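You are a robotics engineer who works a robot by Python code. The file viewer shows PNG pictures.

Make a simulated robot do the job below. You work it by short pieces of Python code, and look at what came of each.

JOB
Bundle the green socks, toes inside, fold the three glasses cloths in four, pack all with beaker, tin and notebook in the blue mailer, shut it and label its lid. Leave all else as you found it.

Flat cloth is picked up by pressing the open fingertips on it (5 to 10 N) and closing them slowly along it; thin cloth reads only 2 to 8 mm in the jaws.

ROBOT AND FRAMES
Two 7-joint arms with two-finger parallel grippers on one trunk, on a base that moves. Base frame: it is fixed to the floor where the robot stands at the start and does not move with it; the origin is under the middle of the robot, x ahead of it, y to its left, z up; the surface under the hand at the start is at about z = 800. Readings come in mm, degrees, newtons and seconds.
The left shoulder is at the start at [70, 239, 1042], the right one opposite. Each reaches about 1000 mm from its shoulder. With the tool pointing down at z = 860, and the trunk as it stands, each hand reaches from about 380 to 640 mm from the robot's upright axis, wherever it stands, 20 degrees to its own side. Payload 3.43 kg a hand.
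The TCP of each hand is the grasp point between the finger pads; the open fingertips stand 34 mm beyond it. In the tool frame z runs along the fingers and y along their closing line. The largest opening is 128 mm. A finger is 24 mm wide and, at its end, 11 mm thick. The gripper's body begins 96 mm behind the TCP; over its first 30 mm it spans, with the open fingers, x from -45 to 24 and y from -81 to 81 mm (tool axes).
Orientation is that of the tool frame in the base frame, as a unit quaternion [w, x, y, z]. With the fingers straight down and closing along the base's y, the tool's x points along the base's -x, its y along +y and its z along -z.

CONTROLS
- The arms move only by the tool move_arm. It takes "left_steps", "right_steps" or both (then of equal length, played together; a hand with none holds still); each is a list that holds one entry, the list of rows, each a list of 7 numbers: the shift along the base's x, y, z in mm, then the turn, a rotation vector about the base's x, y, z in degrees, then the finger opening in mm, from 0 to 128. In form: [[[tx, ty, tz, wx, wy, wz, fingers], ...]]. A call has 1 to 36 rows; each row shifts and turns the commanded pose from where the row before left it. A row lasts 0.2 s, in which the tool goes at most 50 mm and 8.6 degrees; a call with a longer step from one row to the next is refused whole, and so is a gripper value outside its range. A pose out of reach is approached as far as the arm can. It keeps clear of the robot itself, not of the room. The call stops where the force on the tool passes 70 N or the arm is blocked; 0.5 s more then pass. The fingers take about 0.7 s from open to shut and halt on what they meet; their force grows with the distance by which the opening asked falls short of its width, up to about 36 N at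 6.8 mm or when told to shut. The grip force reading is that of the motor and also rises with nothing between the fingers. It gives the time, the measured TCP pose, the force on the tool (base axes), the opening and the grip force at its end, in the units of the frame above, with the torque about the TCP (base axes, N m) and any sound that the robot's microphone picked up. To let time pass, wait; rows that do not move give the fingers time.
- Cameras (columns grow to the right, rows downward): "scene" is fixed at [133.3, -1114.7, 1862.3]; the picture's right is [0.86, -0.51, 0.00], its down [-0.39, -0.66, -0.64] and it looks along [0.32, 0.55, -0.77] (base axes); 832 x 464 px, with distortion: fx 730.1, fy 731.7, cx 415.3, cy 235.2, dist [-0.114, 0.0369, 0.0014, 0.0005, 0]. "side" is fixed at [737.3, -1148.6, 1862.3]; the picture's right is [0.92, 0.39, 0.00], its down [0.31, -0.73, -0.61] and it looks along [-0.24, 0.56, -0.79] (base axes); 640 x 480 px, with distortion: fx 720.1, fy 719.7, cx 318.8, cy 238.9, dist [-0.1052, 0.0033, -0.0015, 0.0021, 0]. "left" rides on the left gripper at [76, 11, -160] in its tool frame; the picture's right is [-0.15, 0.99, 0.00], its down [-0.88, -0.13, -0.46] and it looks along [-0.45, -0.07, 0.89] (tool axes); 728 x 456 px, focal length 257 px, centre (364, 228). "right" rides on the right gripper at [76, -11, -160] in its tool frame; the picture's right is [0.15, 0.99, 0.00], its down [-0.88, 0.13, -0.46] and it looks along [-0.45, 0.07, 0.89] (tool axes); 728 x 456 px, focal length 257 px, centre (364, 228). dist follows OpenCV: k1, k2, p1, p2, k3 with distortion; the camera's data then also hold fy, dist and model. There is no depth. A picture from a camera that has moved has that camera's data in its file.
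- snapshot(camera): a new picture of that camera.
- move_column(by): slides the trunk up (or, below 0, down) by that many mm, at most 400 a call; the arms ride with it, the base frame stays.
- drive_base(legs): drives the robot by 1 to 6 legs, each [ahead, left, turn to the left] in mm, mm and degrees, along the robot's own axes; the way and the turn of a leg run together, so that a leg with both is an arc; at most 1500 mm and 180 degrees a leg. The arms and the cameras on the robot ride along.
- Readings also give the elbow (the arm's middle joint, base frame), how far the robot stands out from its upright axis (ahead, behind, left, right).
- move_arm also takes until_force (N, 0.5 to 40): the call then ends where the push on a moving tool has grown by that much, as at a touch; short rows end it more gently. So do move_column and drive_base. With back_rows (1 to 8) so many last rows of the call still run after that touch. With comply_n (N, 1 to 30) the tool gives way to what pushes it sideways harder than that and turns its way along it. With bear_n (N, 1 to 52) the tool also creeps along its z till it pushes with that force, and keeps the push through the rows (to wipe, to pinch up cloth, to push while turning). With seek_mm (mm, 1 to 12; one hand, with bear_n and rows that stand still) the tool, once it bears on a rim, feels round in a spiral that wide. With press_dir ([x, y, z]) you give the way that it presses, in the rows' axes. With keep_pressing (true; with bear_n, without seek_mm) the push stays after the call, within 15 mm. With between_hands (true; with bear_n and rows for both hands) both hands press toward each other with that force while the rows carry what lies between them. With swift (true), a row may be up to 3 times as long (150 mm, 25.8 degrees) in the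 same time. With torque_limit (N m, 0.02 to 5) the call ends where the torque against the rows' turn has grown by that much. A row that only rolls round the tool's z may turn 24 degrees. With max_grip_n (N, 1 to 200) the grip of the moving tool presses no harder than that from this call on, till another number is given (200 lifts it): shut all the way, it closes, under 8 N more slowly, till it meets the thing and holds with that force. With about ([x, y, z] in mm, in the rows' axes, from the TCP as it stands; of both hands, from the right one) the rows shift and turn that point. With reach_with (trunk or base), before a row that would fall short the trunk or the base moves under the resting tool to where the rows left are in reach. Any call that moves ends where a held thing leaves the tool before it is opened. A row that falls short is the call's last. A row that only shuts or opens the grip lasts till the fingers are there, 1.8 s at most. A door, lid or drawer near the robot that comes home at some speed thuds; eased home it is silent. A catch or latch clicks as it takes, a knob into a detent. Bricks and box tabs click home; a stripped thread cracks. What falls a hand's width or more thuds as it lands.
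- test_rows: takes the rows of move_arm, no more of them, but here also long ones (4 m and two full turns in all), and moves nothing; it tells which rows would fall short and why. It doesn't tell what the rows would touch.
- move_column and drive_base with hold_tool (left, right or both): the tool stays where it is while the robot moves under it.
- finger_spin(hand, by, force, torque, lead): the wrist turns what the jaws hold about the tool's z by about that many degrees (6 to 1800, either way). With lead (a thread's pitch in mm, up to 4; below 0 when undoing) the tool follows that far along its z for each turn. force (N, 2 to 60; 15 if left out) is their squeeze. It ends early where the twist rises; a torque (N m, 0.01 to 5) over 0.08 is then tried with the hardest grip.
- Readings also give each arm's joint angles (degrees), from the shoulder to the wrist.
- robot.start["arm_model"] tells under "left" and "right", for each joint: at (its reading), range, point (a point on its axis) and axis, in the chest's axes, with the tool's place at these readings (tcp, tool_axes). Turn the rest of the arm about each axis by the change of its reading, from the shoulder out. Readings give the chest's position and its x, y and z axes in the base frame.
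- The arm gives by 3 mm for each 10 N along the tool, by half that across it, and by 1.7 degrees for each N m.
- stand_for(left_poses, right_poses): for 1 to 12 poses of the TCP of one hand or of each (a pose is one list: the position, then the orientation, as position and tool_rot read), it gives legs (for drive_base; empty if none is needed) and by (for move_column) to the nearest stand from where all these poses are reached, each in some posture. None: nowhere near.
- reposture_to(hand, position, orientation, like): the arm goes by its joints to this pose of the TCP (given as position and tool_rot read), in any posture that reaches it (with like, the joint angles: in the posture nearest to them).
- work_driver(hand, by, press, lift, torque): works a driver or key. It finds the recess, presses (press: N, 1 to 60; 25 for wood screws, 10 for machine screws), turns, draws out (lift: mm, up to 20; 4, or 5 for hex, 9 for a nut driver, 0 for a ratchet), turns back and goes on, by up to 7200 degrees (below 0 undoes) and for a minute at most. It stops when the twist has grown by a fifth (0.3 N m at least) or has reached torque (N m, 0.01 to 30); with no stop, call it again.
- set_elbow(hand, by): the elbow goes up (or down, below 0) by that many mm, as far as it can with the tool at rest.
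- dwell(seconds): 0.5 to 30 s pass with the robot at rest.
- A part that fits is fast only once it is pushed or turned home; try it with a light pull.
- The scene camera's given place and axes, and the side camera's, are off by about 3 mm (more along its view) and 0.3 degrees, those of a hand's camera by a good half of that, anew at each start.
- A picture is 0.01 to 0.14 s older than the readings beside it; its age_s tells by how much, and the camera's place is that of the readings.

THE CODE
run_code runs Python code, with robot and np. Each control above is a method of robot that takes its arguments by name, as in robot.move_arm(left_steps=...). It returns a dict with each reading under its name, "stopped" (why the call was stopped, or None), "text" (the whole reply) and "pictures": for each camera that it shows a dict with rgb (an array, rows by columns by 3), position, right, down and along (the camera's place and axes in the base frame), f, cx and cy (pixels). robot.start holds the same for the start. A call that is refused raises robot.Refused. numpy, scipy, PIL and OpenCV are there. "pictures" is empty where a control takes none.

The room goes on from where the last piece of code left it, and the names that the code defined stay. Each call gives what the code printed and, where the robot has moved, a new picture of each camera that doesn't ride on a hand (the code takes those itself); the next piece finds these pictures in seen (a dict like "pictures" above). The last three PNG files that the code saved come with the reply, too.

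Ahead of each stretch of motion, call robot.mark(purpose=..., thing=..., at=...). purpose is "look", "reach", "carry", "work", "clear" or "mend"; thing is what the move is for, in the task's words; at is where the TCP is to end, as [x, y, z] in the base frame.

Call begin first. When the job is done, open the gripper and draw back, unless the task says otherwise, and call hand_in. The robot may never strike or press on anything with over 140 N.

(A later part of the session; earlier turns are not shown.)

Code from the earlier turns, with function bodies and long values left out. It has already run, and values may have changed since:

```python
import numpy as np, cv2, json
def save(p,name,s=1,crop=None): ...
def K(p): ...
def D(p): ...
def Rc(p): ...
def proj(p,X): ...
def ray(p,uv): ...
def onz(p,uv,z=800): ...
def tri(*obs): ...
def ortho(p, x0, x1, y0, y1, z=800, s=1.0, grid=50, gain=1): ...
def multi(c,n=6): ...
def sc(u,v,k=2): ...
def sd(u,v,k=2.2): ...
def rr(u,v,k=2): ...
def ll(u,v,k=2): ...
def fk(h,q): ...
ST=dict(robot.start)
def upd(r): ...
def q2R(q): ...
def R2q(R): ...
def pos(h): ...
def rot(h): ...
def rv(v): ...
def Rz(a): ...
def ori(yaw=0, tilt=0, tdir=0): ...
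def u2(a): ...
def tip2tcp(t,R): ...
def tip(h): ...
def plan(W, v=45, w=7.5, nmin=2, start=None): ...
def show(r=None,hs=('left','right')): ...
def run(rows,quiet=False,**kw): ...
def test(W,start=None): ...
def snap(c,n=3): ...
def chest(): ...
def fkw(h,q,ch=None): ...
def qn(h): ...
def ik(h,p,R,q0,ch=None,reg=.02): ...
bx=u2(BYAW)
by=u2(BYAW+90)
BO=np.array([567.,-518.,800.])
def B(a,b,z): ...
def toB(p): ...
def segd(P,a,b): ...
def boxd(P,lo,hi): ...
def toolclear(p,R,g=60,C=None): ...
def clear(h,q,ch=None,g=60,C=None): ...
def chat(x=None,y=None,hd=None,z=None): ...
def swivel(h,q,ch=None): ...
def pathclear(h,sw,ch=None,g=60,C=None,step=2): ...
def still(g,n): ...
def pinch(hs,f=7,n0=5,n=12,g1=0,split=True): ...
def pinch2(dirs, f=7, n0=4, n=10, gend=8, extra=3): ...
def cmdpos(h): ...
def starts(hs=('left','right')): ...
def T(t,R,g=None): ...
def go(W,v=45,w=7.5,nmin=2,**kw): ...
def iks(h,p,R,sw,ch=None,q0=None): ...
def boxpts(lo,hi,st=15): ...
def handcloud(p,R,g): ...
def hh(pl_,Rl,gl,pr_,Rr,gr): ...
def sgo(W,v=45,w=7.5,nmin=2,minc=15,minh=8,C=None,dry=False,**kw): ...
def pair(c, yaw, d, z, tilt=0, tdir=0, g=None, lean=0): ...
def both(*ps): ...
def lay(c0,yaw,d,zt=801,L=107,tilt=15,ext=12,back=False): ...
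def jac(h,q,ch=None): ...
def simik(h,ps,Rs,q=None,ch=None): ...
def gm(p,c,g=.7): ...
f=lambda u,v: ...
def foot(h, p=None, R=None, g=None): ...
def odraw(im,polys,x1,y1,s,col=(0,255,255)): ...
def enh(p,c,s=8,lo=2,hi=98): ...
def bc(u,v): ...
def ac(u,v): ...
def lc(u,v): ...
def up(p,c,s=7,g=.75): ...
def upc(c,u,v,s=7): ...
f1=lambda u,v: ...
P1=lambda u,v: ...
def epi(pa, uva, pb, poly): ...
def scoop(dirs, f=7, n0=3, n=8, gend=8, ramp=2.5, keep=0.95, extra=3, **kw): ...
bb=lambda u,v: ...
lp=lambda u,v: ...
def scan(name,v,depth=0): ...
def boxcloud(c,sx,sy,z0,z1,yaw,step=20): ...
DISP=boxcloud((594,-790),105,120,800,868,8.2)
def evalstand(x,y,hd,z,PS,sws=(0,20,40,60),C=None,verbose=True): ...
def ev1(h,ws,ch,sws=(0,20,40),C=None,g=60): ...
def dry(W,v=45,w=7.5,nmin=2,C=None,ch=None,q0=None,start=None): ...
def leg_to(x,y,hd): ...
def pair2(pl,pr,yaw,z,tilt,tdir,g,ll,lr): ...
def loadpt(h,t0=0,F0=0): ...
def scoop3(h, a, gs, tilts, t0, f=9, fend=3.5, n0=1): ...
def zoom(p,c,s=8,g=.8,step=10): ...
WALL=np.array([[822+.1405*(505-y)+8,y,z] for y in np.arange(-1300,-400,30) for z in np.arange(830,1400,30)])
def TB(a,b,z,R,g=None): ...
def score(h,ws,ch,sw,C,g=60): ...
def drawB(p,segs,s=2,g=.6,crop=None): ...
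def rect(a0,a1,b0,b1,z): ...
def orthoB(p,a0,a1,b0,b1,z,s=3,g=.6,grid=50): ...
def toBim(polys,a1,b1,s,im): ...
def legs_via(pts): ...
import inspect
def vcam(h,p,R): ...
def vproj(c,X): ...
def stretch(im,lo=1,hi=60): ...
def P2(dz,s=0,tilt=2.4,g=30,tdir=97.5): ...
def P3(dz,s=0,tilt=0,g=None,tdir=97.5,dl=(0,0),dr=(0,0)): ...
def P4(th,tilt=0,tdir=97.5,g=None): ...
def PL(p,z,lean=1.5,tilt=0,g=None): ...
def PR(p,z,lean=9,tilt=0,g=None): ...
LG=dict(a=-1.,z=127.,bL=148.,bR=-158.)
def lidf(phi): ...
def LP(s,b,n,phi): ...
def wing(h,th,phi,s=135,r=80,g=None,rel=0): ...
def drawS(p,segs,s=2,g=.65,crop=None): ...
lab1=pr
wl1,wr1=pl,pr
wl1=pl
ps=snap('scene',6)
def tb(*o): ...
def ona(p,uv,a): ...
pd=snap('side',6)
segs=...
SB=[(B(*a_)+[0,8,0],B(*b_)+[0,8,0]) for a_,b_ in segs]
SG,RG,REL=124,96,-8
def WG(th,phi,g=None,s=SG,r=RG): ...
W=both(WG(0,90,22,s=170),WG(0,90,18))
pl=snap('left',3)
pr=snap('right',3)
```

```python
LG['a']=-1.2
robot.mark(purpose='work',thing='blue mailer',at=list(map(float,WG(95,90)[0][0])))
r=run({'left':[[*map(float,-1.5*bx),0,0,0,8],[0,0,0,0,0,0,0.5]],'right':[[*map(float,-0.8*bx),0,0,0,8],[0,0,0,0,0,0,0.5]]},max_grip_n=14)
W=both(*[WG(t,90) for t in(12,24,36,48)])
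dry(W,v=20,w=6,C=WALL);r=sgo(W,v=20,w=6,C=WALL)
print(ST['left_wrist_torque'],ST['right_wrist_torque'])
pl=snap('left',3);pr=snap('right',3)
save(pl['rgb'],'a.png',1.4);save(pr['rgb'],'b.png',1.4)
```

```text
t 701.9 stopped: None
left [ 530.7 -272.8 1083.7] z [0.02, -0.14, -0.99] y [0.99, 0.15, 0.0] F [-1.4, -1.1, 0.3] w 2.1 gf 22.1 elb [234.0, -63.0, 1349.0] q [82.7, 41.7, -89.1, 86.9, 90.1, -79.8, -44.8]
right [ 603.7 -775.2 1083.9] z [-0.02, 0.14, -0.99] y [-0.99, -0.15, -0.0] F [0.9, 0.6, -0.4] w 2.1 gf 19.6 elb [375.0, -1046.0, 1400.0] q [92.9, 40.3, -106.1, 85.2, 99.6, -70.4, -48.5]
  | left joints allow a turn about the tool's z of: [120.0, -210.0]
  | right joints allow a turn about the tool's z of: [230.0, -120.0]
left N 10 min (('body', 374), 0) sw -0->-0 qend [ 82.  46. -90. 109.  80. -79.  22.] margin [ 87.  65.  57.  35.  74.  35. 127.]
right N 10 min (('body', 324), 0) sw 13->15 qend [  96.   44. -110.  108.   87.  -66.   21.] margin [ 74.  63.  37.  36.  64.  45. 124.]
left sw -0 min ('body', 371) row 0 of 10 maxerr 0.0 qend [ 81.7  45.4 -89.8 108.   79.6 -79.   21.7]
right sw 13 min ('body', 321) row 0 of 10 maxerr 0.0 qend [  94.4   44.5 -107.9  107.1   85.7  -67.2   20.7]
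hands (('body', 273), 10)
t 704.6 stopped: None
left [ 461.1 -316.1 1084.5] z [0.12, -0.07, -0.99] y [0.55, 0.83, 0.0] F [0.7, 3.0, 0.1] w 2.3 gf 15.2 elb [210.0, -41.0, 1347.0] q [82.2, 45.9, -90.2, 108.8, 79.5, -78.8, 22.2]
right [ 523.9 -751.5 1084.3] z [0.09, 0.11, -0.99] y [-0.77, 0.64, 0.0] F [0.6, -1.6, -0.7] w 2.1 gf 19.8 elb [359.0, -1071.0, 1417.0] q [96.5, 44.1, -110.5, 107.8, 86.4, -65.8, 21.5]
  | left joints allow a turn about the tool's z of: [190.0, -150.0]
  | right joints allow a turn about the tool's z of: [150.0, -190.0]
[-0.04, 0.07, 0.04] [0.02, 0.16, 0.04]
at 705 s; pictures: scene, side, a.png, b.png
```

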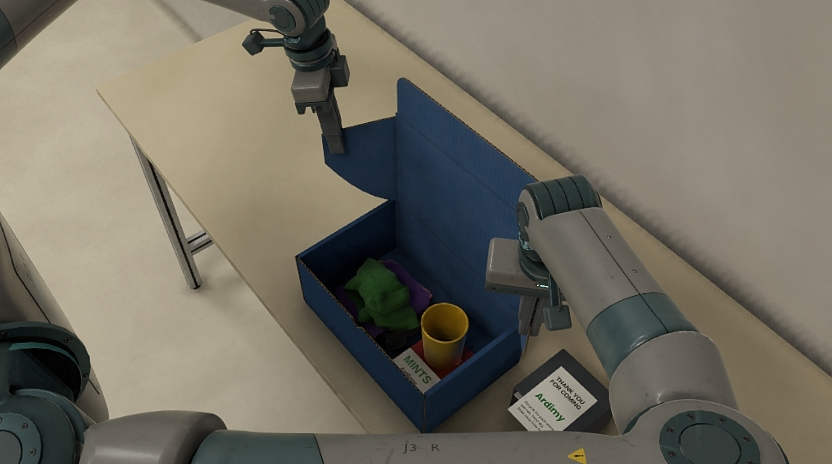

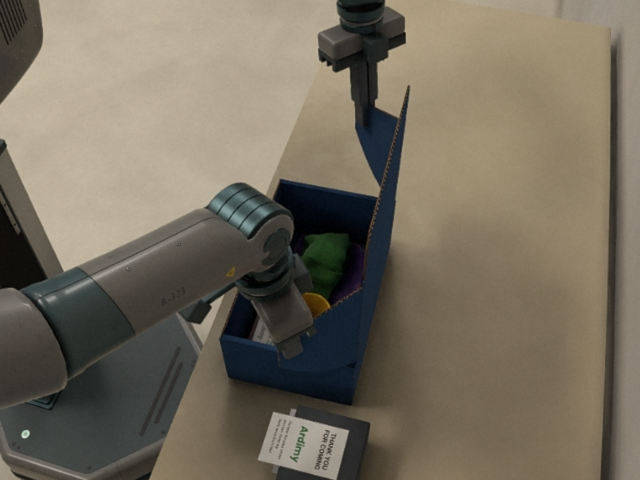

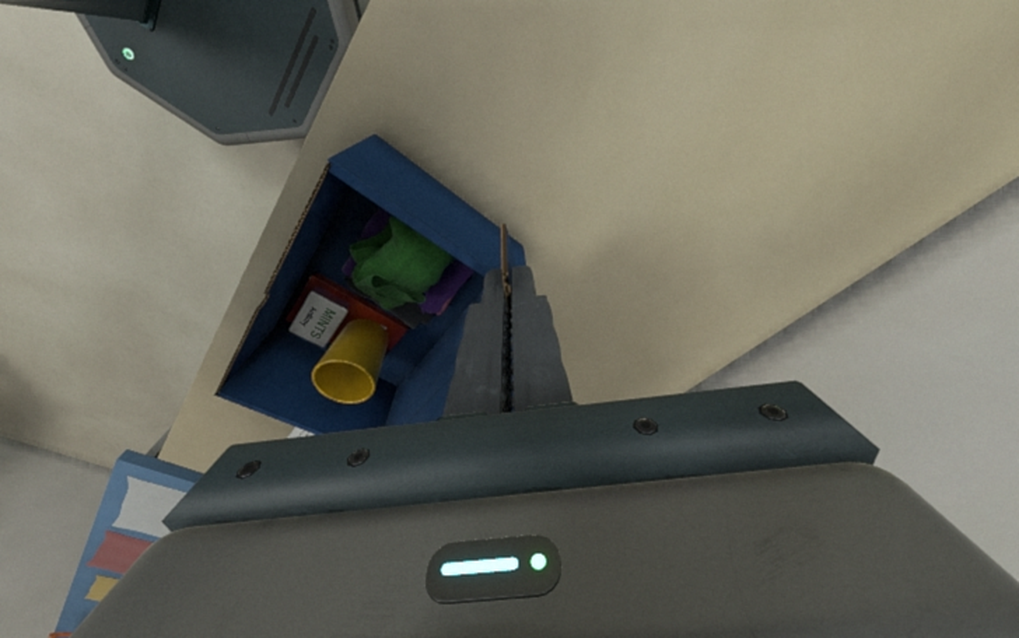

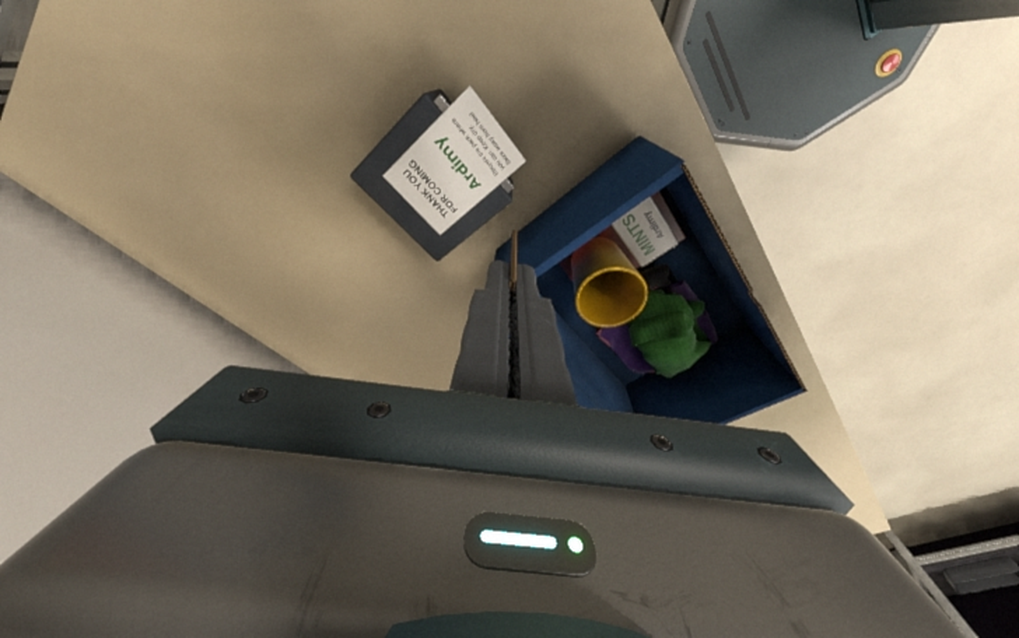

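```python
W=both(*[WG(t,90) for t in(60,72,84,97)])
dry(W,v=20,w=6,C=WALL);r=sgo(W,v=20,w=6,C=WALL)
print(ST['left_wrist_torque'],ST['right_wrist_torque'])
pl=snap('left',4);pr=snap('right',4)
segs=[((-206,160,127),(0,160,127)),((-203,150,127),(0,150,127)),((-206,-170,127),(0,-170,127)),((-203,-160,127),(0,-160,127)),((-206,160,127),(-206,-170,127))]
SB=[(B(*a_),B(*b_)) for a_,b_ in segs]
save(drawS(pl,SB,3,.55,(150,50,480,300)),'a.png',1);save(drawS(pr,SB,3,.55,(250,50,580,300)),'b.png',1)
```

```text
left N 10 min (('body', 460), 0) sw 0->-3 qend [ 81.  35. -89. 113.  73. -88.  86.] margin [88. 58. 57. 30. 84. 27. 86.]
right N 10 min (('body', 401), 0) sw 15->15 qend [  96.   33. -109.  112.   80.  -73.   88.] margin [73. 56. 36. 31. 78. 42. 84.]
left sw 0 min ('body', 457) row 0 of 10 maxerr 0.0 qend [ 83.1  34.3 -92.5 112.   74.3 -85.8  86.2]
right sw 15 min ('body', 398) row 0 of 10 maxerr 0.0 qend [  95.6   33.2 -109.3  111.8   79.9  -72.5   87.1]
hands (('body', 107), 10)
t 707.6 stopped: None
left [ 447.5 -399.  1084.8] z [0.13, 0.04, -0.99] y [-0.26, 0.97, 0.0] F [-0.2, 0.8, -1.3] w 2.3 gf 14.9 elb [267.0, -103.0, 1331.0] q [80.6, 34.7, -88.8, 112.8, 73.1, -88.6, 85.3]
right [ 487.4 -676.5 1085.1] z [0.14, 0.0, -0.99] y [-0.03, 1.0, -0.0] F [0.7, -0.4, -0.4] w 2.1 gf 19.7 elb [396.0, -998.0, 1417.0] q [95.6, 33.2, -108.8, 112.4, 79.9, -73.2, 87.3]
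  | left joints allow a turn about the tool's z of: [260.0, -90.0]
  | right joints allow a turn about the tool's z of: [90.0, -260.0]
[0.08, 0.08, -0.08] [0.09, -0.07, 0.09]
at 708 s; pictures: scene, side, a.png, b.png
```

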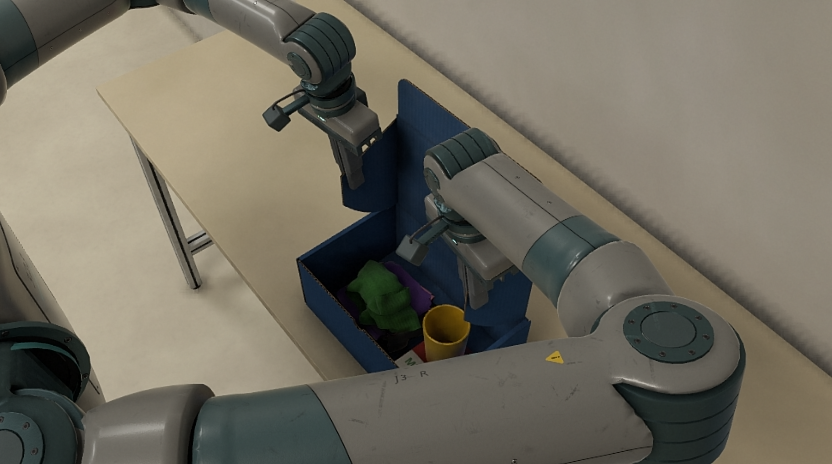

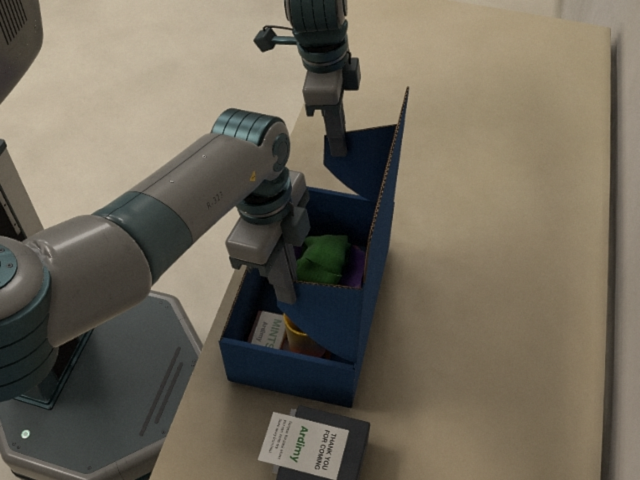

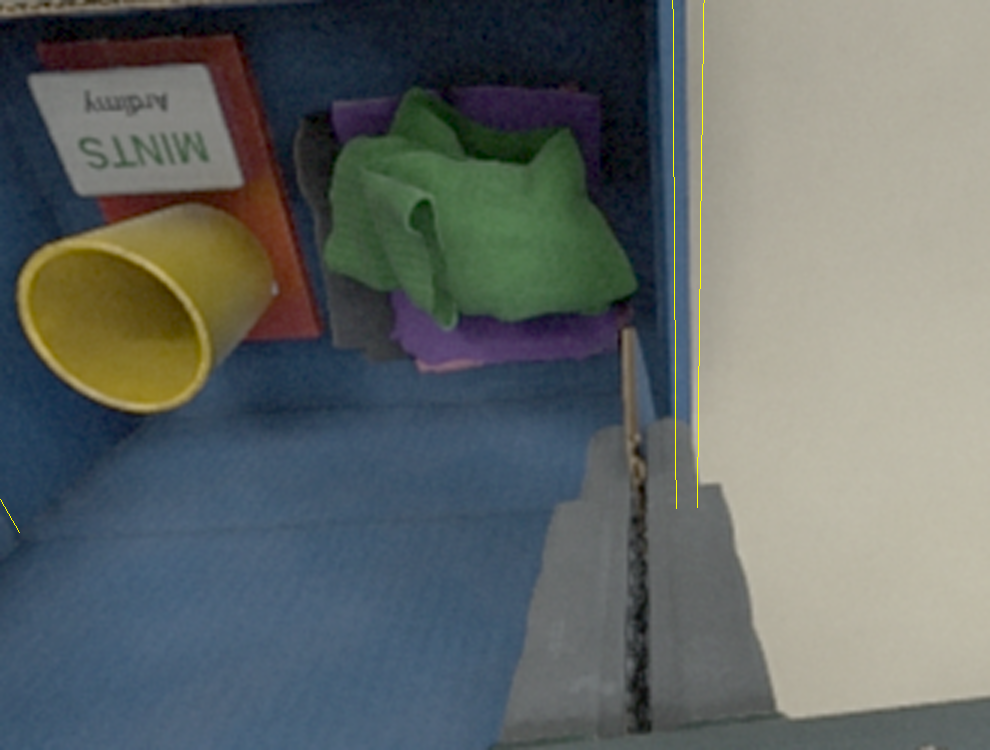

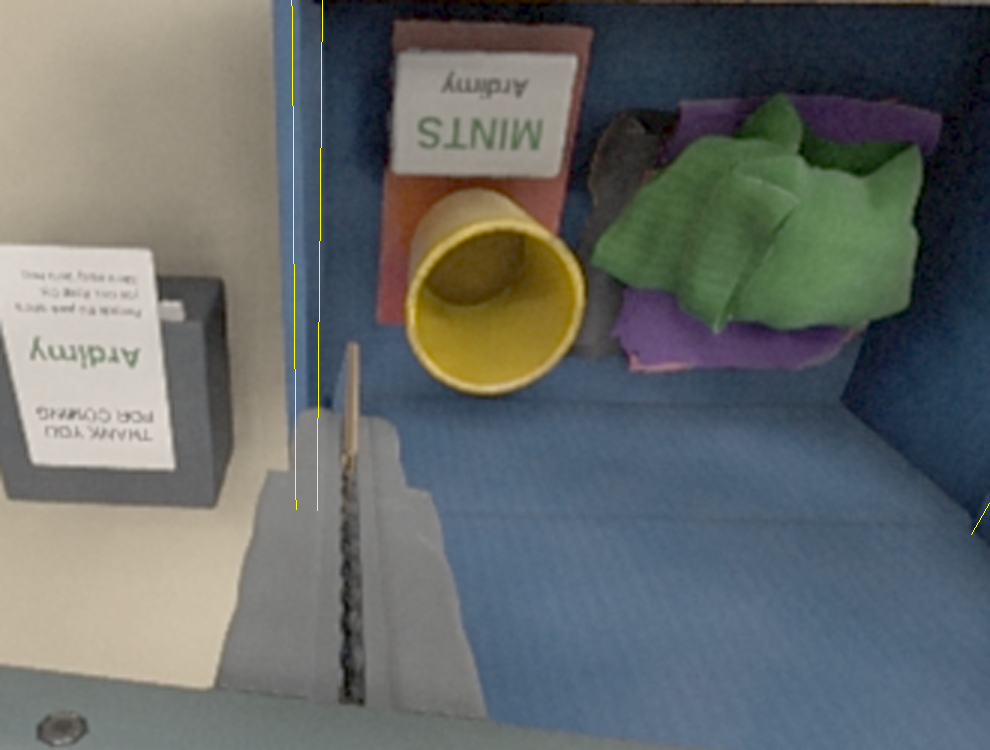

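```python
W=both(*[WG(97,p) for p in(80,70,60,50)])
dry(W,v=18,w=4,C=WALL);ok=sgo(W,v=18,w=4,C=WALL,dry=True);print(ok)
robot.mark(purpose='work',thing='blue mailer',at=list(map(float,W['left'][-1][0])))
W=both(*[WG(97,p) for p in(80,70)])
r=sgo(W,v=18,w=4,C=WALL)
print(ST['left_wrist_torque'],ST['right_wrist_torque'])
pl=snap('left',4);pr=snap('right',4)
save(drawS(pl,SB,2,.55,(100,0,560,300)),'a.png',1);save(drawS(pr,SB,2,.55,(170,0,630,300)),'b.png',1)
```

```text
left N 12 min (('body', 465), 0) sw -3->1 qend [  62.   34. -110.  135.    3.  -99.  114.] margin [89. 57. 37.  9. 91. 16. 58.]
right N 12 min (('body', 463), 0) sw 14->16 qend [  74.   30. -125.  135.    6.  -96.  127.] margin [74. 53. 22.  9. 84. 19. 45.]
left sw -3 min ('body', 461) row 0 of 12 maxerr 0.0 qend [  58.5   35.  -105.9  133.9    1.5  -99.   110.3]
right sw 14 min ('body', 460) row 0 of 12 maxerr 0.0 qend [  72.6   31.5 -123.2  134.1    5.3  -95.6  125.1]
hands (('body', 107), 0)
True
left sw -3 min ('body', 461) row 0 of 7 maxerr 0.0 qend [ 71.4  36.6 -94.4 130.7  40.8 -92.1 102.6]
right sw 14 min ('body', 460) row 0 of 7 maxerr 0.0 qend [  87.4   34.8 -114.   130.7   43.1  -79.4  112.9]
hands (('body', 107), 0)
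t 710.2 stopped: None
left [ 400.8 -406.1 1042.2] z [0.46, 0.09, -0.88] y [-0.25, 0.97, -0.04] F [3.8, 2.1, 2.6] w 2.3 gf 15.5 elb [247.0, -93.0, 1285.0] q [73.7, 36.6, -96.8, 131.3, 41.3, -91.0, 104.3]
right [ 439.5 -682.7 1040.6] z [0.47, 0.05, -0.88] y [-0.03, 1.0, 0.05] F [0.3, -1.3, -0.8] w 2.1 gf 19.3 elb [394.0, -1005.0, 1369.0] q [88.9, 34.0, -115.7, 131.4, 42.9, -79.1, 114.9]
  | left joints allow a turn about the tool's z of: [310.0, -110.0]
  | right joints allow a turn about the tool's z of: [110.0, -310.0]
[0.12, 0.24, 0.03] [0.16, 0.06, 0.05]
at 710 s; pictures: scene, side, a.png, b.png
```

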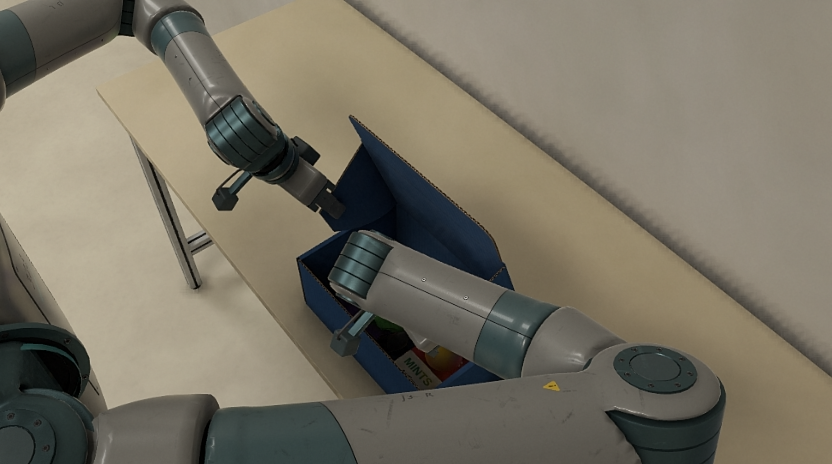

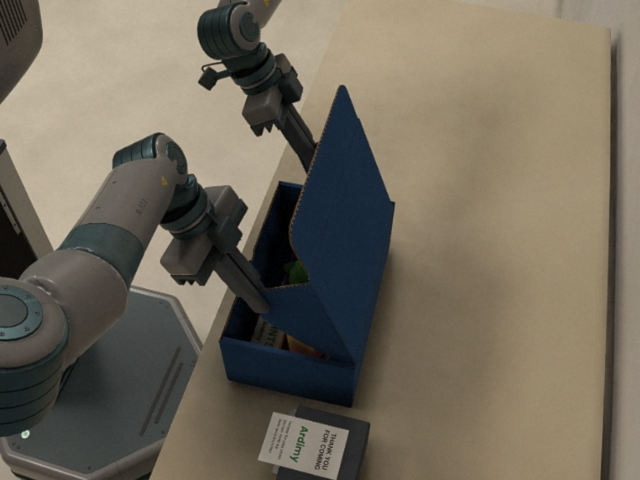

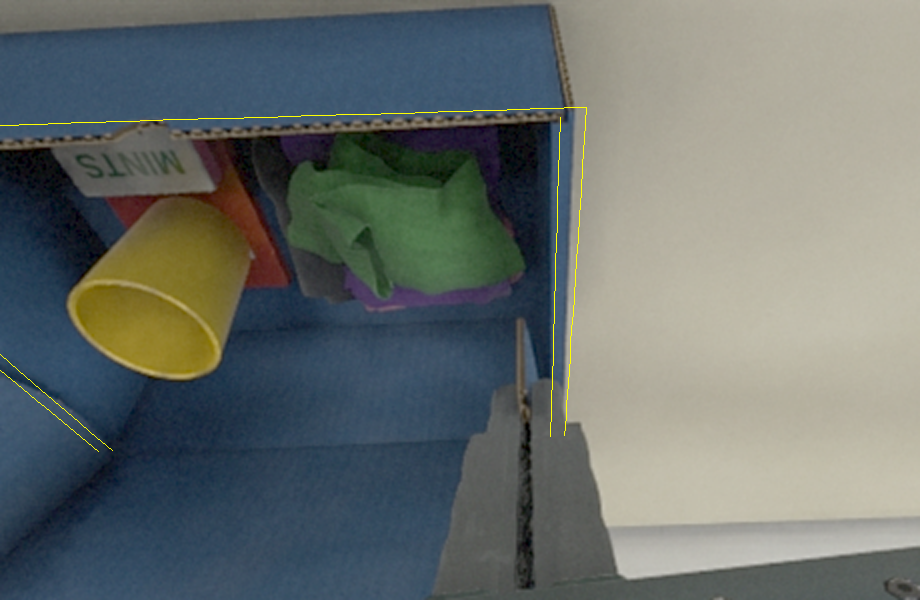

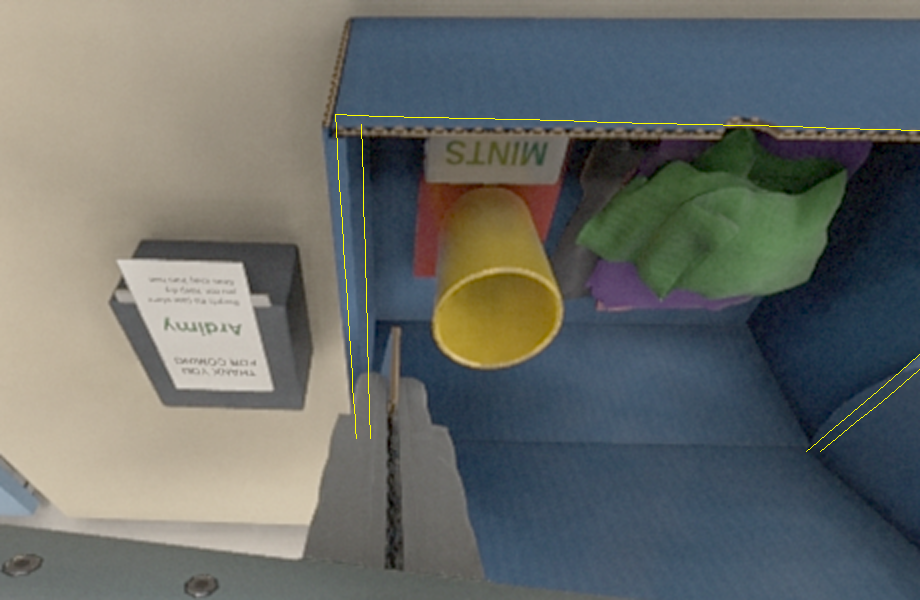

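```python
W=both(*[WG(96,p) for p in(62,55,48)])
dry(W,v=18,w=4,C=WALL);r=sgo(W,v=18,w=4,C=WALL)
print(ST['left_wrist_torque'],ST['right_wrist_torque'])
pl=snap('left',4);pr=snap('right',4);wl2,wr2=pl,pr
save(drawS(pl,SB,2,.55,(100,0,560,300)),'a.png',1);save(drawS(pr,SB,2,.55,(170,0,630,300)),'b.png',1)
```

```text
left N 7 min (('fing', 533), 0) sw -1->1 qend [  61.   34. -112.  134.   -1.  -99.  114.] margin [ 96.  57.  35.   8. 123.  16.  58.]
right N 7 min (('fing', 526), 0) sw 16->17 qend [  74.   30. -127.  134.    3.  -97.  128.] margin [ 81.  53.  20.   8. 121.  18.  44.]
left sw -1 min ('fing', 531) row 0 of 7 maxerr 0.0 qend [  59.    34.8 -109.2  133.4   -1.8  -98.9  111.6]
right sw 16 min ('fing', 524) row 0 of 7 maxerr 0.0 qend [  72.2   30.9 -125.6  133.5    2.   -96.5  125.9]
hands (('body', 106), 0)
t 712.3 stopped: None
left [ 368.5 -409.1  978.8] z [0.76, 0.13, -0.64] y [-0.22, 0.97, -0.07] F [4.4, 0.7, 5.6] w 2.3 gf 15.2 elb [218.0, -110.0, 1198.0] q [60.5, 34.3, -111.5, 133.8, -2.4, -99.6, 113.8]
right [ 408.9 -689.3  977.8] z [0.77, 0.1, -0.63] y [-0.07, 1.0, 0.07] F [-1.0, -0.8, -1.0] w 2.1 gf 19.2 elb [382.9, -979.0, 1263.0] q [73.5, 29.4, -127.9, 133.8, 1.8, -97.6, 128.2]
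  | left joints allow a turn about the tool's z of: [320.0, -160.0]
  | right joints allow a turn about the tool's z of: [160.0, -320.0]
[0.29, 0.0, 0.05] [0.23, -0.34, 0.11]
at 712 s; pictures: scene, side, a.png, b.png
```

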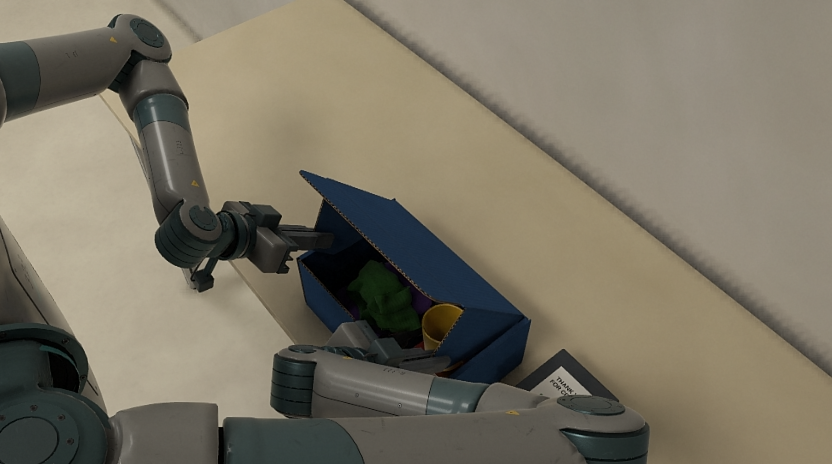

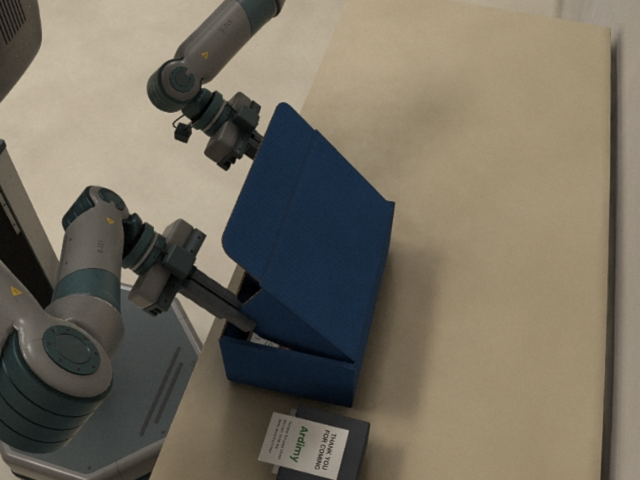

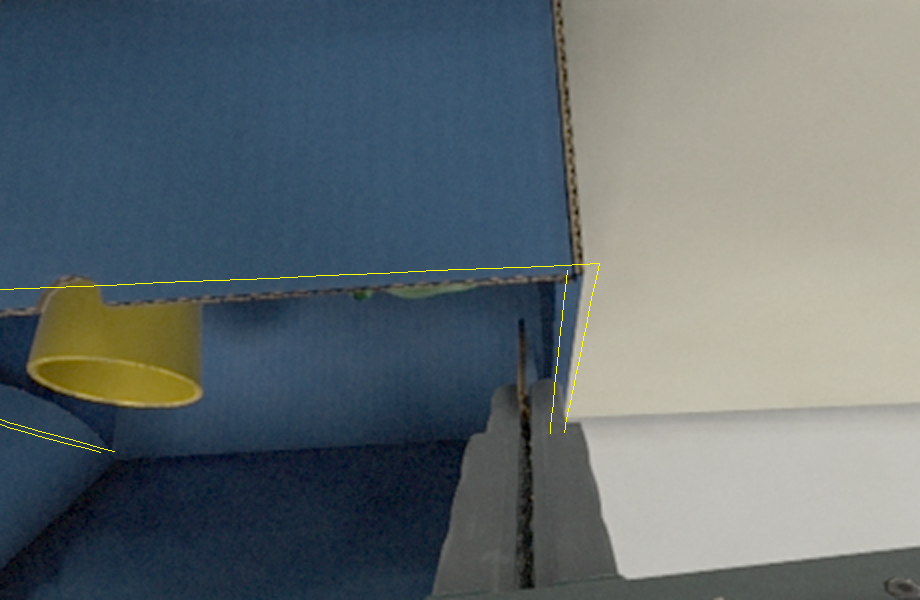

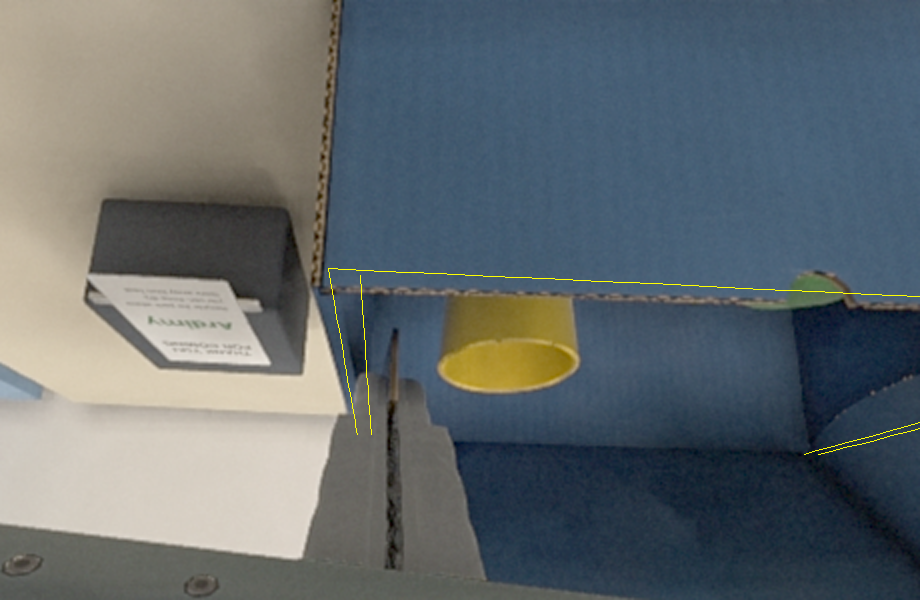

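```python
save(np.hstack([zoom(wl2,(365,115,415,165),10,0.55),zoom(wr2,(305,120,355,170),10,0.55)]),'a.png',1)
print(tb((wl2,(136,139)),(wr2,(580,136))))
print(toB(onz(wl2,(390.5,137.5),927)),toB(onz(wr2,(328,143.5),927)))
print('hinge',tb((wl2,(156.5,230)),(wr2,(355.5,220.5))), toB(onz(wl2,(156.5,230),927)),toB(onz(wr2,(575,225.5),927)))
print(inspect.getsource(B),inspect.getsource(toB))
```

```text
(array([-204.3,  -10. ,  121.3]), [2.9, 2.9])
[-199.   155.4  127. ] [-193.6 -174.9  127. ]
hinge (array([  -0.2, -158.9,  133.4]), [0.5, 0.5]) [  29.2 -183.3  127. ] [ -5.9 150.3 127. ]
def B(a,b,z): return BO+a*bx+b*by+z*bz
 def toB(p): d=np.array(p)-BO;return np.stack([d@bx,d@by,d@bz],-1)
at 712 s; pictures: a.png
```

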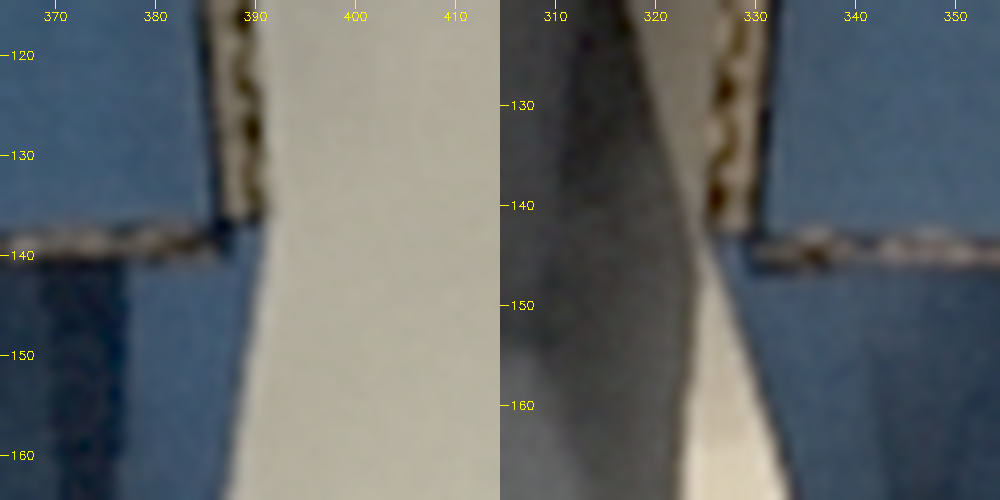

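```python
BO_old,bx_old,by_old=BO.copy(),bx.copy(),by.copy()
BO=B(1.5,-10,0);YB=8.9;bx=u2(YB);by=u2(YB+90);print(BO,bx,by)
LG.update(a=0.,z=129.,bL=152.,bR=-152.)
def lidsegs(phi,psi=0):
    es,nn=lidf(phi);d=np.cos(np.radians(psi))*es+np.sin(np.radians(psi))*nn
    c=lambda b:LP(200,b,0,phi)
    return [(LP(0,152,0,phi),c(152)),(LP(0,-152,0,phi),c(-152)),(c(152),c(-152)),(c(150),c(150)+55*d),(c(-150),c(-150)+55*d),(c(125)+79*d,c(-125)+79*d),(LP(0,152,0,phi),LP(0,-152,0,phi))]
def boxsegs(): return [(B(*a_),B(*b_)) for a_,b_ in rect(-205.5,1.5,-165,165,129)+[((-205.5,-165,0),(-205.5,165,0)),((-205.5,-165,0),(1.5,-165,0)),((-205.5,-165,0),(-205.5,-165,129)),((-205.5,165,0),(-205.5,165,129))]]
SS=boxsegs()+lidsegs(48)
ps=snap('scene',4);pd=snap('side',4)
sh=lambda S:[(a_+[0,8,0]+4*by,b_+[0,8,0]+4*by) for a_,b_ in S]
save(np.hstack([drawS(wl2,SS,1.4,.55,(0,0,520,300)),drawS(wr2,SS,1.4,.55,(208,0,728,300))]),'a.png',1)
save(drawS(ps,sh(SS),3.5,.55,(280,150,560,400)),'b.png',1);save(drawS(pd,sh(SS),3,.55,(200,85,420,420)),'c.png',1)
for h in('left','right'):
    t=tip(h)-LP(0,0,0,48);es,nn=lidf(48);print(h,round(t@es,1),round(t@by,1),round(t@nn,1))
```

```text
[ 569.9 -527.7  800. ] [1.  0.2 0. ] [-0.2  1.   0. ]
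left 124.3 148.5 95.9
right 125.8 -135.5 99.1
at 712 s; pictures: a.png, b.png, c.png
```

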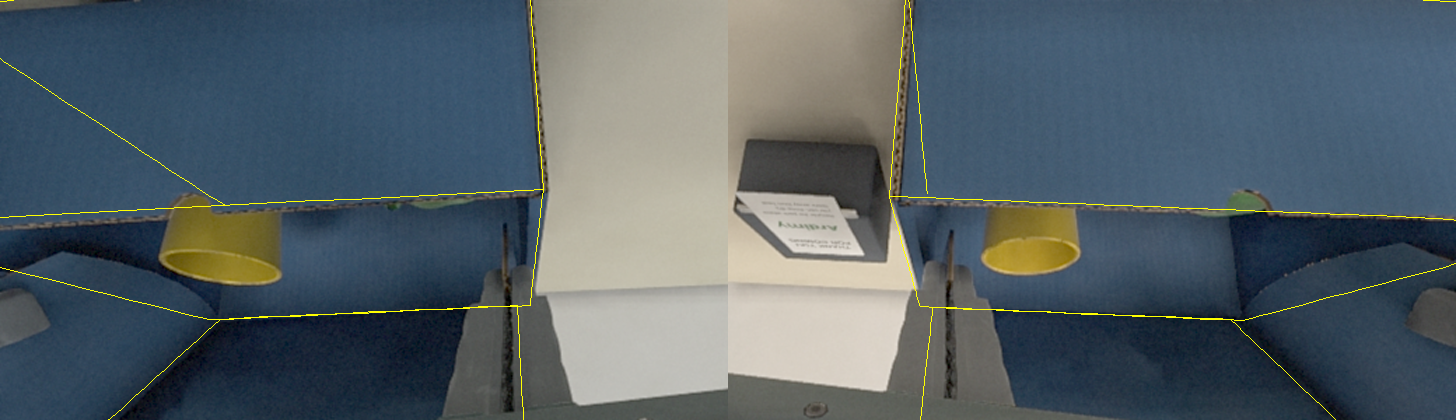

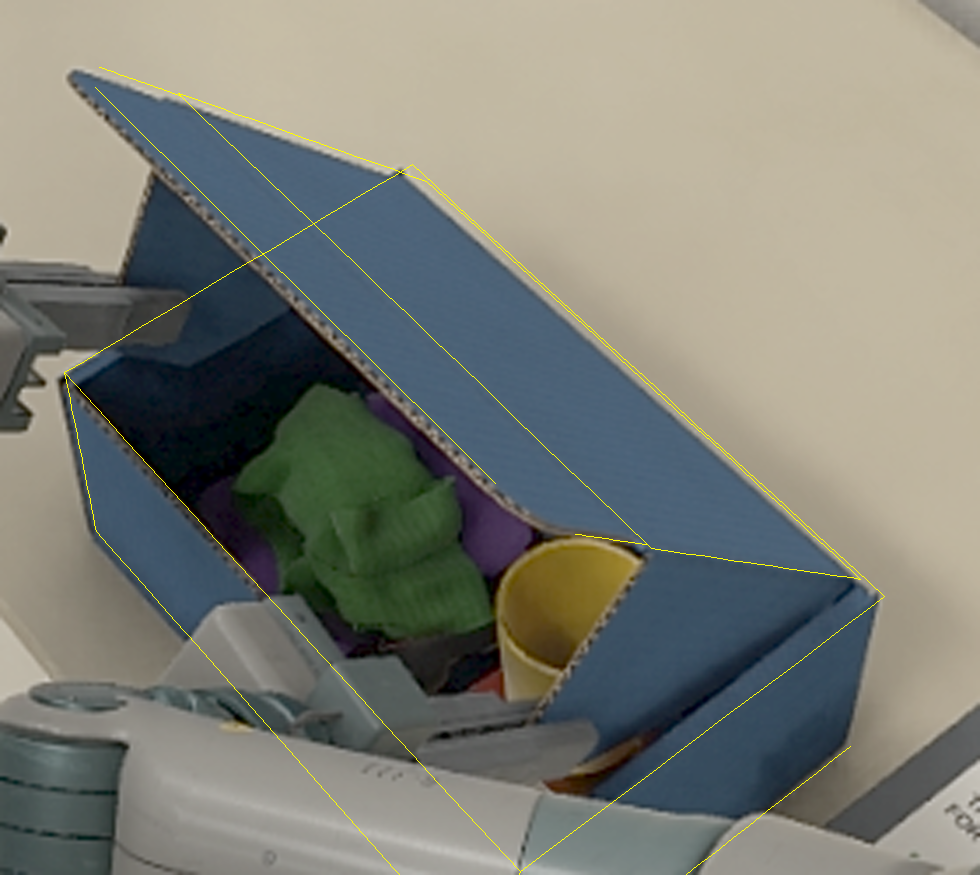

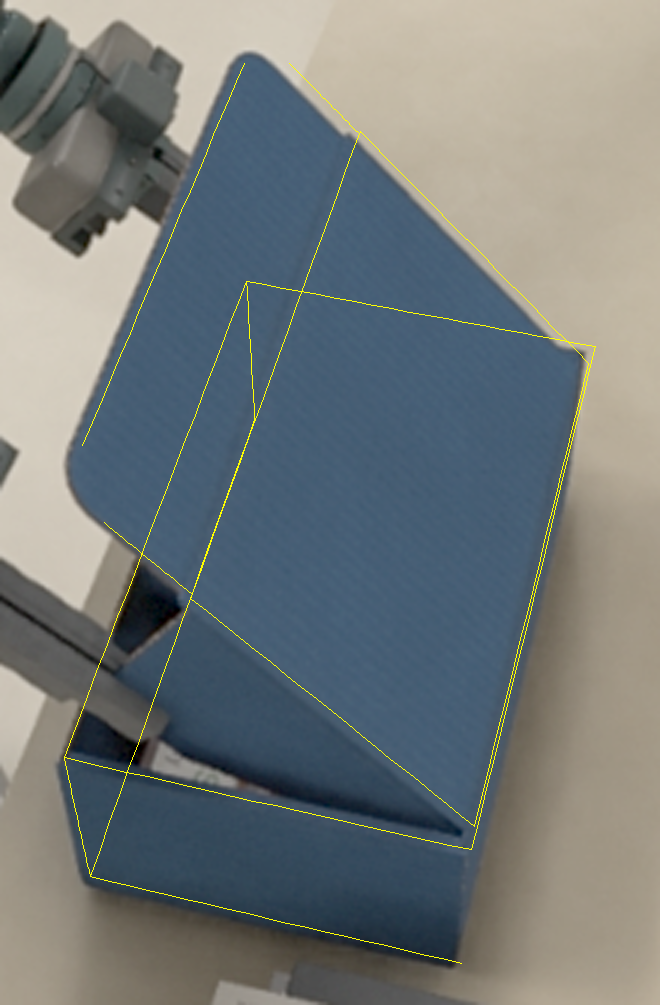

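```python
def cloud(phi,psi=0,wings=True,box=True):
    es,nn=lidf(phi);d=np.cos(np.radians(psi))*es+np.sin(np.radians(psi))*nn;P=[]
    for b in np.linspace(-152,152,39):
        P+=[LP(s,b,0,phi) for s in np.linspace(0,200,21)]+[LP(200,b,0,phi)+r*d for r in np.linspace(8,80,10)]
    if wings:
        for b in(-152,152):
            for n in np.linspace(0,118,13): P+=[LP(s,b,n,phi) for s in np.linspace(87*(n/118)**1.6,195-.39*n,12)]
    if box:
        for z in np.linspace(0,129,9):
            P+=[B(a,b,z) for a in(-205,0) for b in np.linspace(-165,165,40)]+[B(a,b,z) for b in(-165,-155,155,165) for a in np.linspace(-205,0,26)]
    return np.array(P)
def az(a,z,b,pitch,g=None):
    # closing in the a-z plane, camera to the left; pitch: fingers lean forward from straight down; (a,z) is the tips' middle
    return TB(a,b,z,ori(YB-90,pitch,YB),g)
def front(a,z,b,pitch,g):
    # place the front finger's inner tip edge at (a,z)
    c,s=np.cos(np.radians(pitch)),np.sin(np.radians(pitch));return az(a+g/2*c,z+g/2*s,b,pitch,g)
def flap_pt(phi,psi,rho,off=1.5):
    es,nn=lidf(phi);c,s=np.cos(np.radians(psi)),np.sin(np.radians(psi))
    p=toB(LP(200,0,0,phi)+rho*(c*es+s*nn)+off*(s*es-c*nn));return p[0],p[2]
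C48=np.vstack([cloud(47.5),DISP])
p0,R0=pos('left'),rot('left');zt=R0[:,2]
bF=55
Wl=[(p0-zt*25+by*3,R0,16),(p0-zt*62+by*25,R0,24),TB(-215,232,255,ori(-15,36,YB),45),TB(-190,225,335,ori(-55,16,YB),70),front(-178,362,150,6,86),front(-166,345,bF,5,88)]
W={'left':Wl}
dry(W,C=C48,v=35);sgo(W,v=35,C=C48,dry=True)
rows=plan(W,35,7.5,2,starts());P_,R_=plan.poses['left']
print([min(toolclear(P_[k],R_[k],rows['left'][max(k-1,0)][6],C48).values()).round(0) for k in range(len(P_))])
print([np.round(flap_pt(47.5,p,50)) for p in(0,25,48,75,106)])
```

```text
left N 20 min (('fing', 1), 0) sw 1->18 qend [ 106.   22. -106.  109.   96.  -75.   -3.] margin [60. 45. 33. -9. 68.  8. 58.]
left sw 1 min ('fing', 0) row 0 of 20 maxerr 47.9 qend [ 93.1  23.2 -89.8 109.2  88.2 -90.3  -2.8]
hands (('body', 111), 0)
left hand would fall short: row 3, 4, 5, 6, 7, 8, 9, 10, 11, 12 (row 3: joint 4 at its end (1 is at the shoulder); short by 17.0 mm and 2.0 degrees; another posture of the arm reaches the last pose; with reach_with the robot looks for a place from which the rows are in reach)
[np.float64(0.0), np.float64(2.0), np.float64(15.0), np.float64(32.0), np.float64(45.0), np.float64(59.0), np.float64(71.0), np.float64(81.0), np.float64(78.0), np.float64(72.0), np.float64(66.0), np.float64(60.0), np.float64(56.0), np.float64(53.0), np.float64(40.0), np.float64(24.0), np.float64(24.0), np.float64(24.0), np.float64(18.0), np.float64(12.0), np.float64(11.0)]
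[array([-168.,  314.]), array([-181.,  297.]), array([-185.,  278.]), array([-180.,  255.]), array([-163.,  235.])]
at 712 s; pictures: scene, side
```

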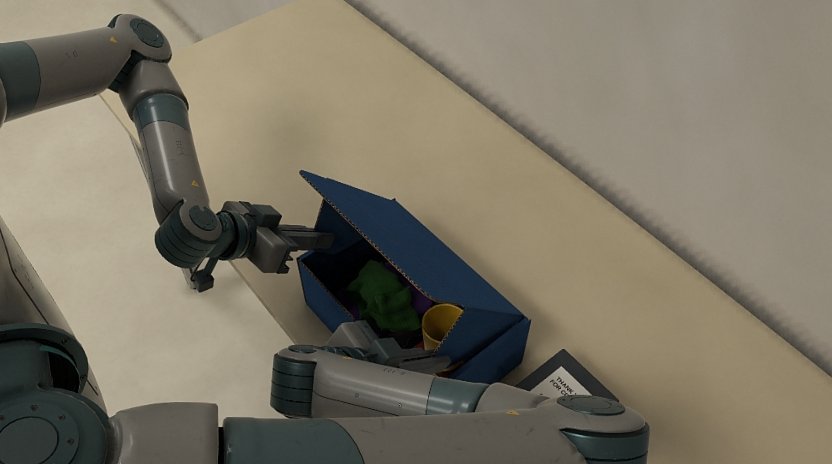

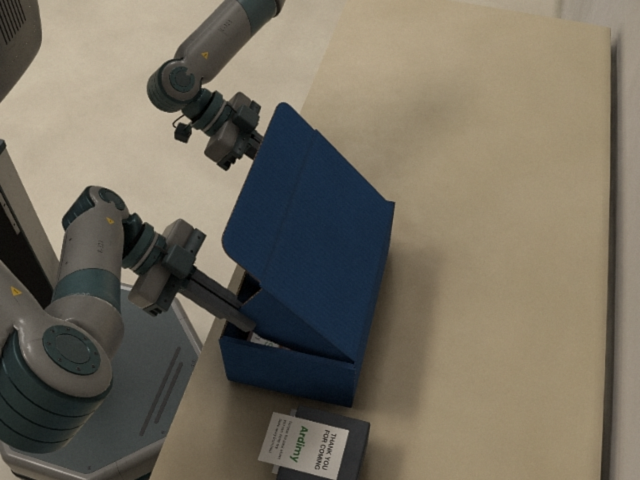

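```python
print(toB(tip('left')))
bF=65
def pz(pitch,yaw=YB+5): return ori(yaw,pitch,YB)
Wl=[TB(-180,151,158,pz(54),15),TB(-207,156,161,pz(58),16),TB(-204,190,165,pz(58),20),TB(-160,222,182,pz(48,0),30),TB(-125,250,255,pz(25,-28),55),TB(-135,235,345,pz(10,-60),78),front(-178,364,150,6,86),front(-166,346,bF,5,88)]
W={'left':Wl}
dry(W,C=C48,v=35);sgo(W,v=35,C=C48,dry=True)
rows=plan(W,35,7.5,2,starts());P_,R_=plan.poses['left']
print([int(min(toolclear(P_[k],R_[k],rows['left'][max(k-1,0)][6],C48).values())) for k in range(len(P_))])
```

```text
[-154.4  148.5  157.2]
left N 21 min (('fing', 0), 0) sw 1->27 qend [ 113.   21. -115.  110.  100.  -68.   -5.] margin [52. 44. 23.  3. 64.  6. 57.]
left sw 1 min ('fing', 0) row 0 of 21 maxerr 0.0 qend [ 93.3  24.5 -89.8 110.   88.3 -90.3  -3.3]
hands (('body', 111), 0)
[0, 1, 15, 18, 27, 35, 40, 26, 10, 13, 29, 49, 55, 53, 53, 52, 37, 24, 26, 19, 13, 11]
at 712 s; pictures: scene, side
```

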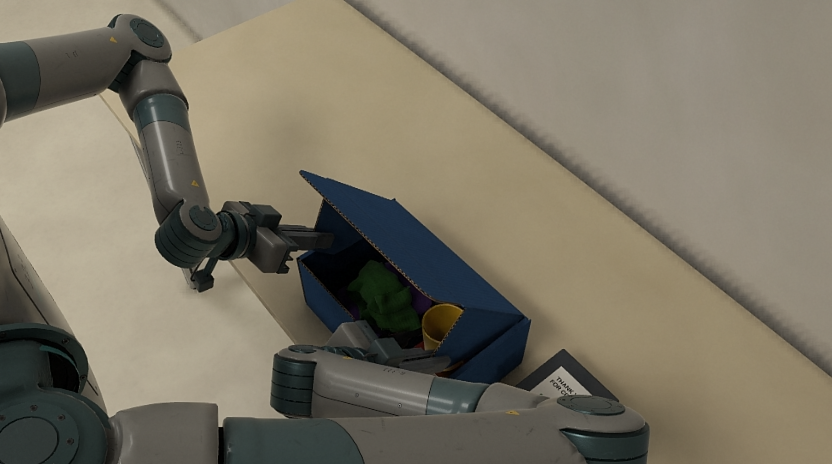

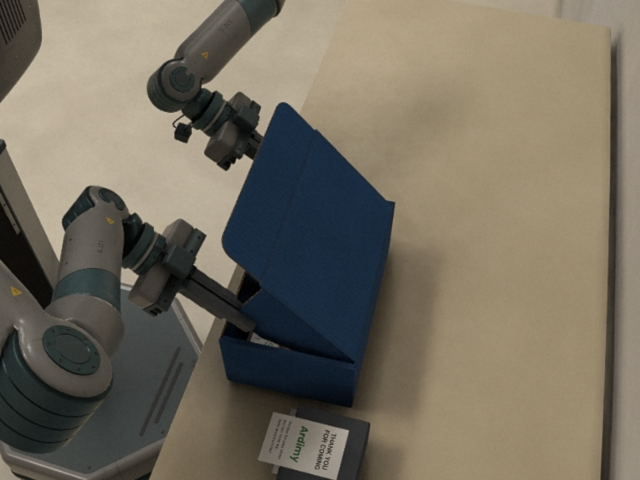

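```python
Wl[3]=TB(-162,234,182,pz(48,0),30);Wl[4]=TB(-125,256,255,pz(25,-28),55)
robot.mark(purpose='reach',thing='blue mailer',at=list(map(float,Wl[-1][0])))
r=run({'left':[[0,0,0,0,0,0,14]]},max_grip_n=200)
print(ST['right_wrist_force'],ST['right_wrist_torque'],ST['left_wrist_force'],ST['left_wrist_torque'])
r=sgo({'left':Wl},v=35,C=C48,minc=-1)
print(ST['right_wrist_force'],ST['right_wrist_torque'])
pl=snap('left',4);pr=snap('right',4);SS=boxsegs()+lidsegs(47.5)
save(drawS(pl,SS,2,.55,(100,20,620,320)),'a.png',1);save(drawS(pr,SS,2,.55,(208,0,728,300)),'b.png',1)
```

```text
t 713.5 stopped: None
left [ 368.3 -408.5  979.1] z [0.76, 0.13, -0.64] y [-0.22, 0.97, -0.07] F [1.7, 1.3, -0.8] w 14.5 gf 0.5 elb [218.0, -109.0, 1198.0] q [60.5, 34.3, -111.4, 133.8, -2.1, -99.7, 113.4]
  | left_mean force: [2.48, 0.96, 0.47]
  | right_mean force: [-0.12, -2.17, -1.0]
  | left joints allow a turn about the tool's z of: [320.0, -160.0]
[-0.2, -2.5, -1.3] [0.33, 0.22, 0.13] [1.7, 1.3, -0.8] [-0.04, 0.03, 0.01]
left sw 1 min ('fing', 3) row 0 of 21 maxerr 0.0 qend [ 93.2  24.5 -89.7 110.   88.3 -90.3  -3.3]
hands (('body', 112), 0)
t 718.9 stopped: None
left [ 435.8 -483.5 1181.2] z [0.08, 0.02, -1.0] y [0.98, 0.16, 0.08] F [-0.5, -0.1, -0.1] w 86.5 gf 0.0 elb [301.0, -185.0, 1519.0] q [109.8, 21.8, -111.0, 110.7, 98.0, -71.6, -3.4]
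  | left joints allow a turn about the tool's z of: [160.0, -190.0]
[-0.3, -1.5, -0.7] [0.26, 0.17, 0.31]
at 719 s; pictures: scene, side, a.png, b.png
```

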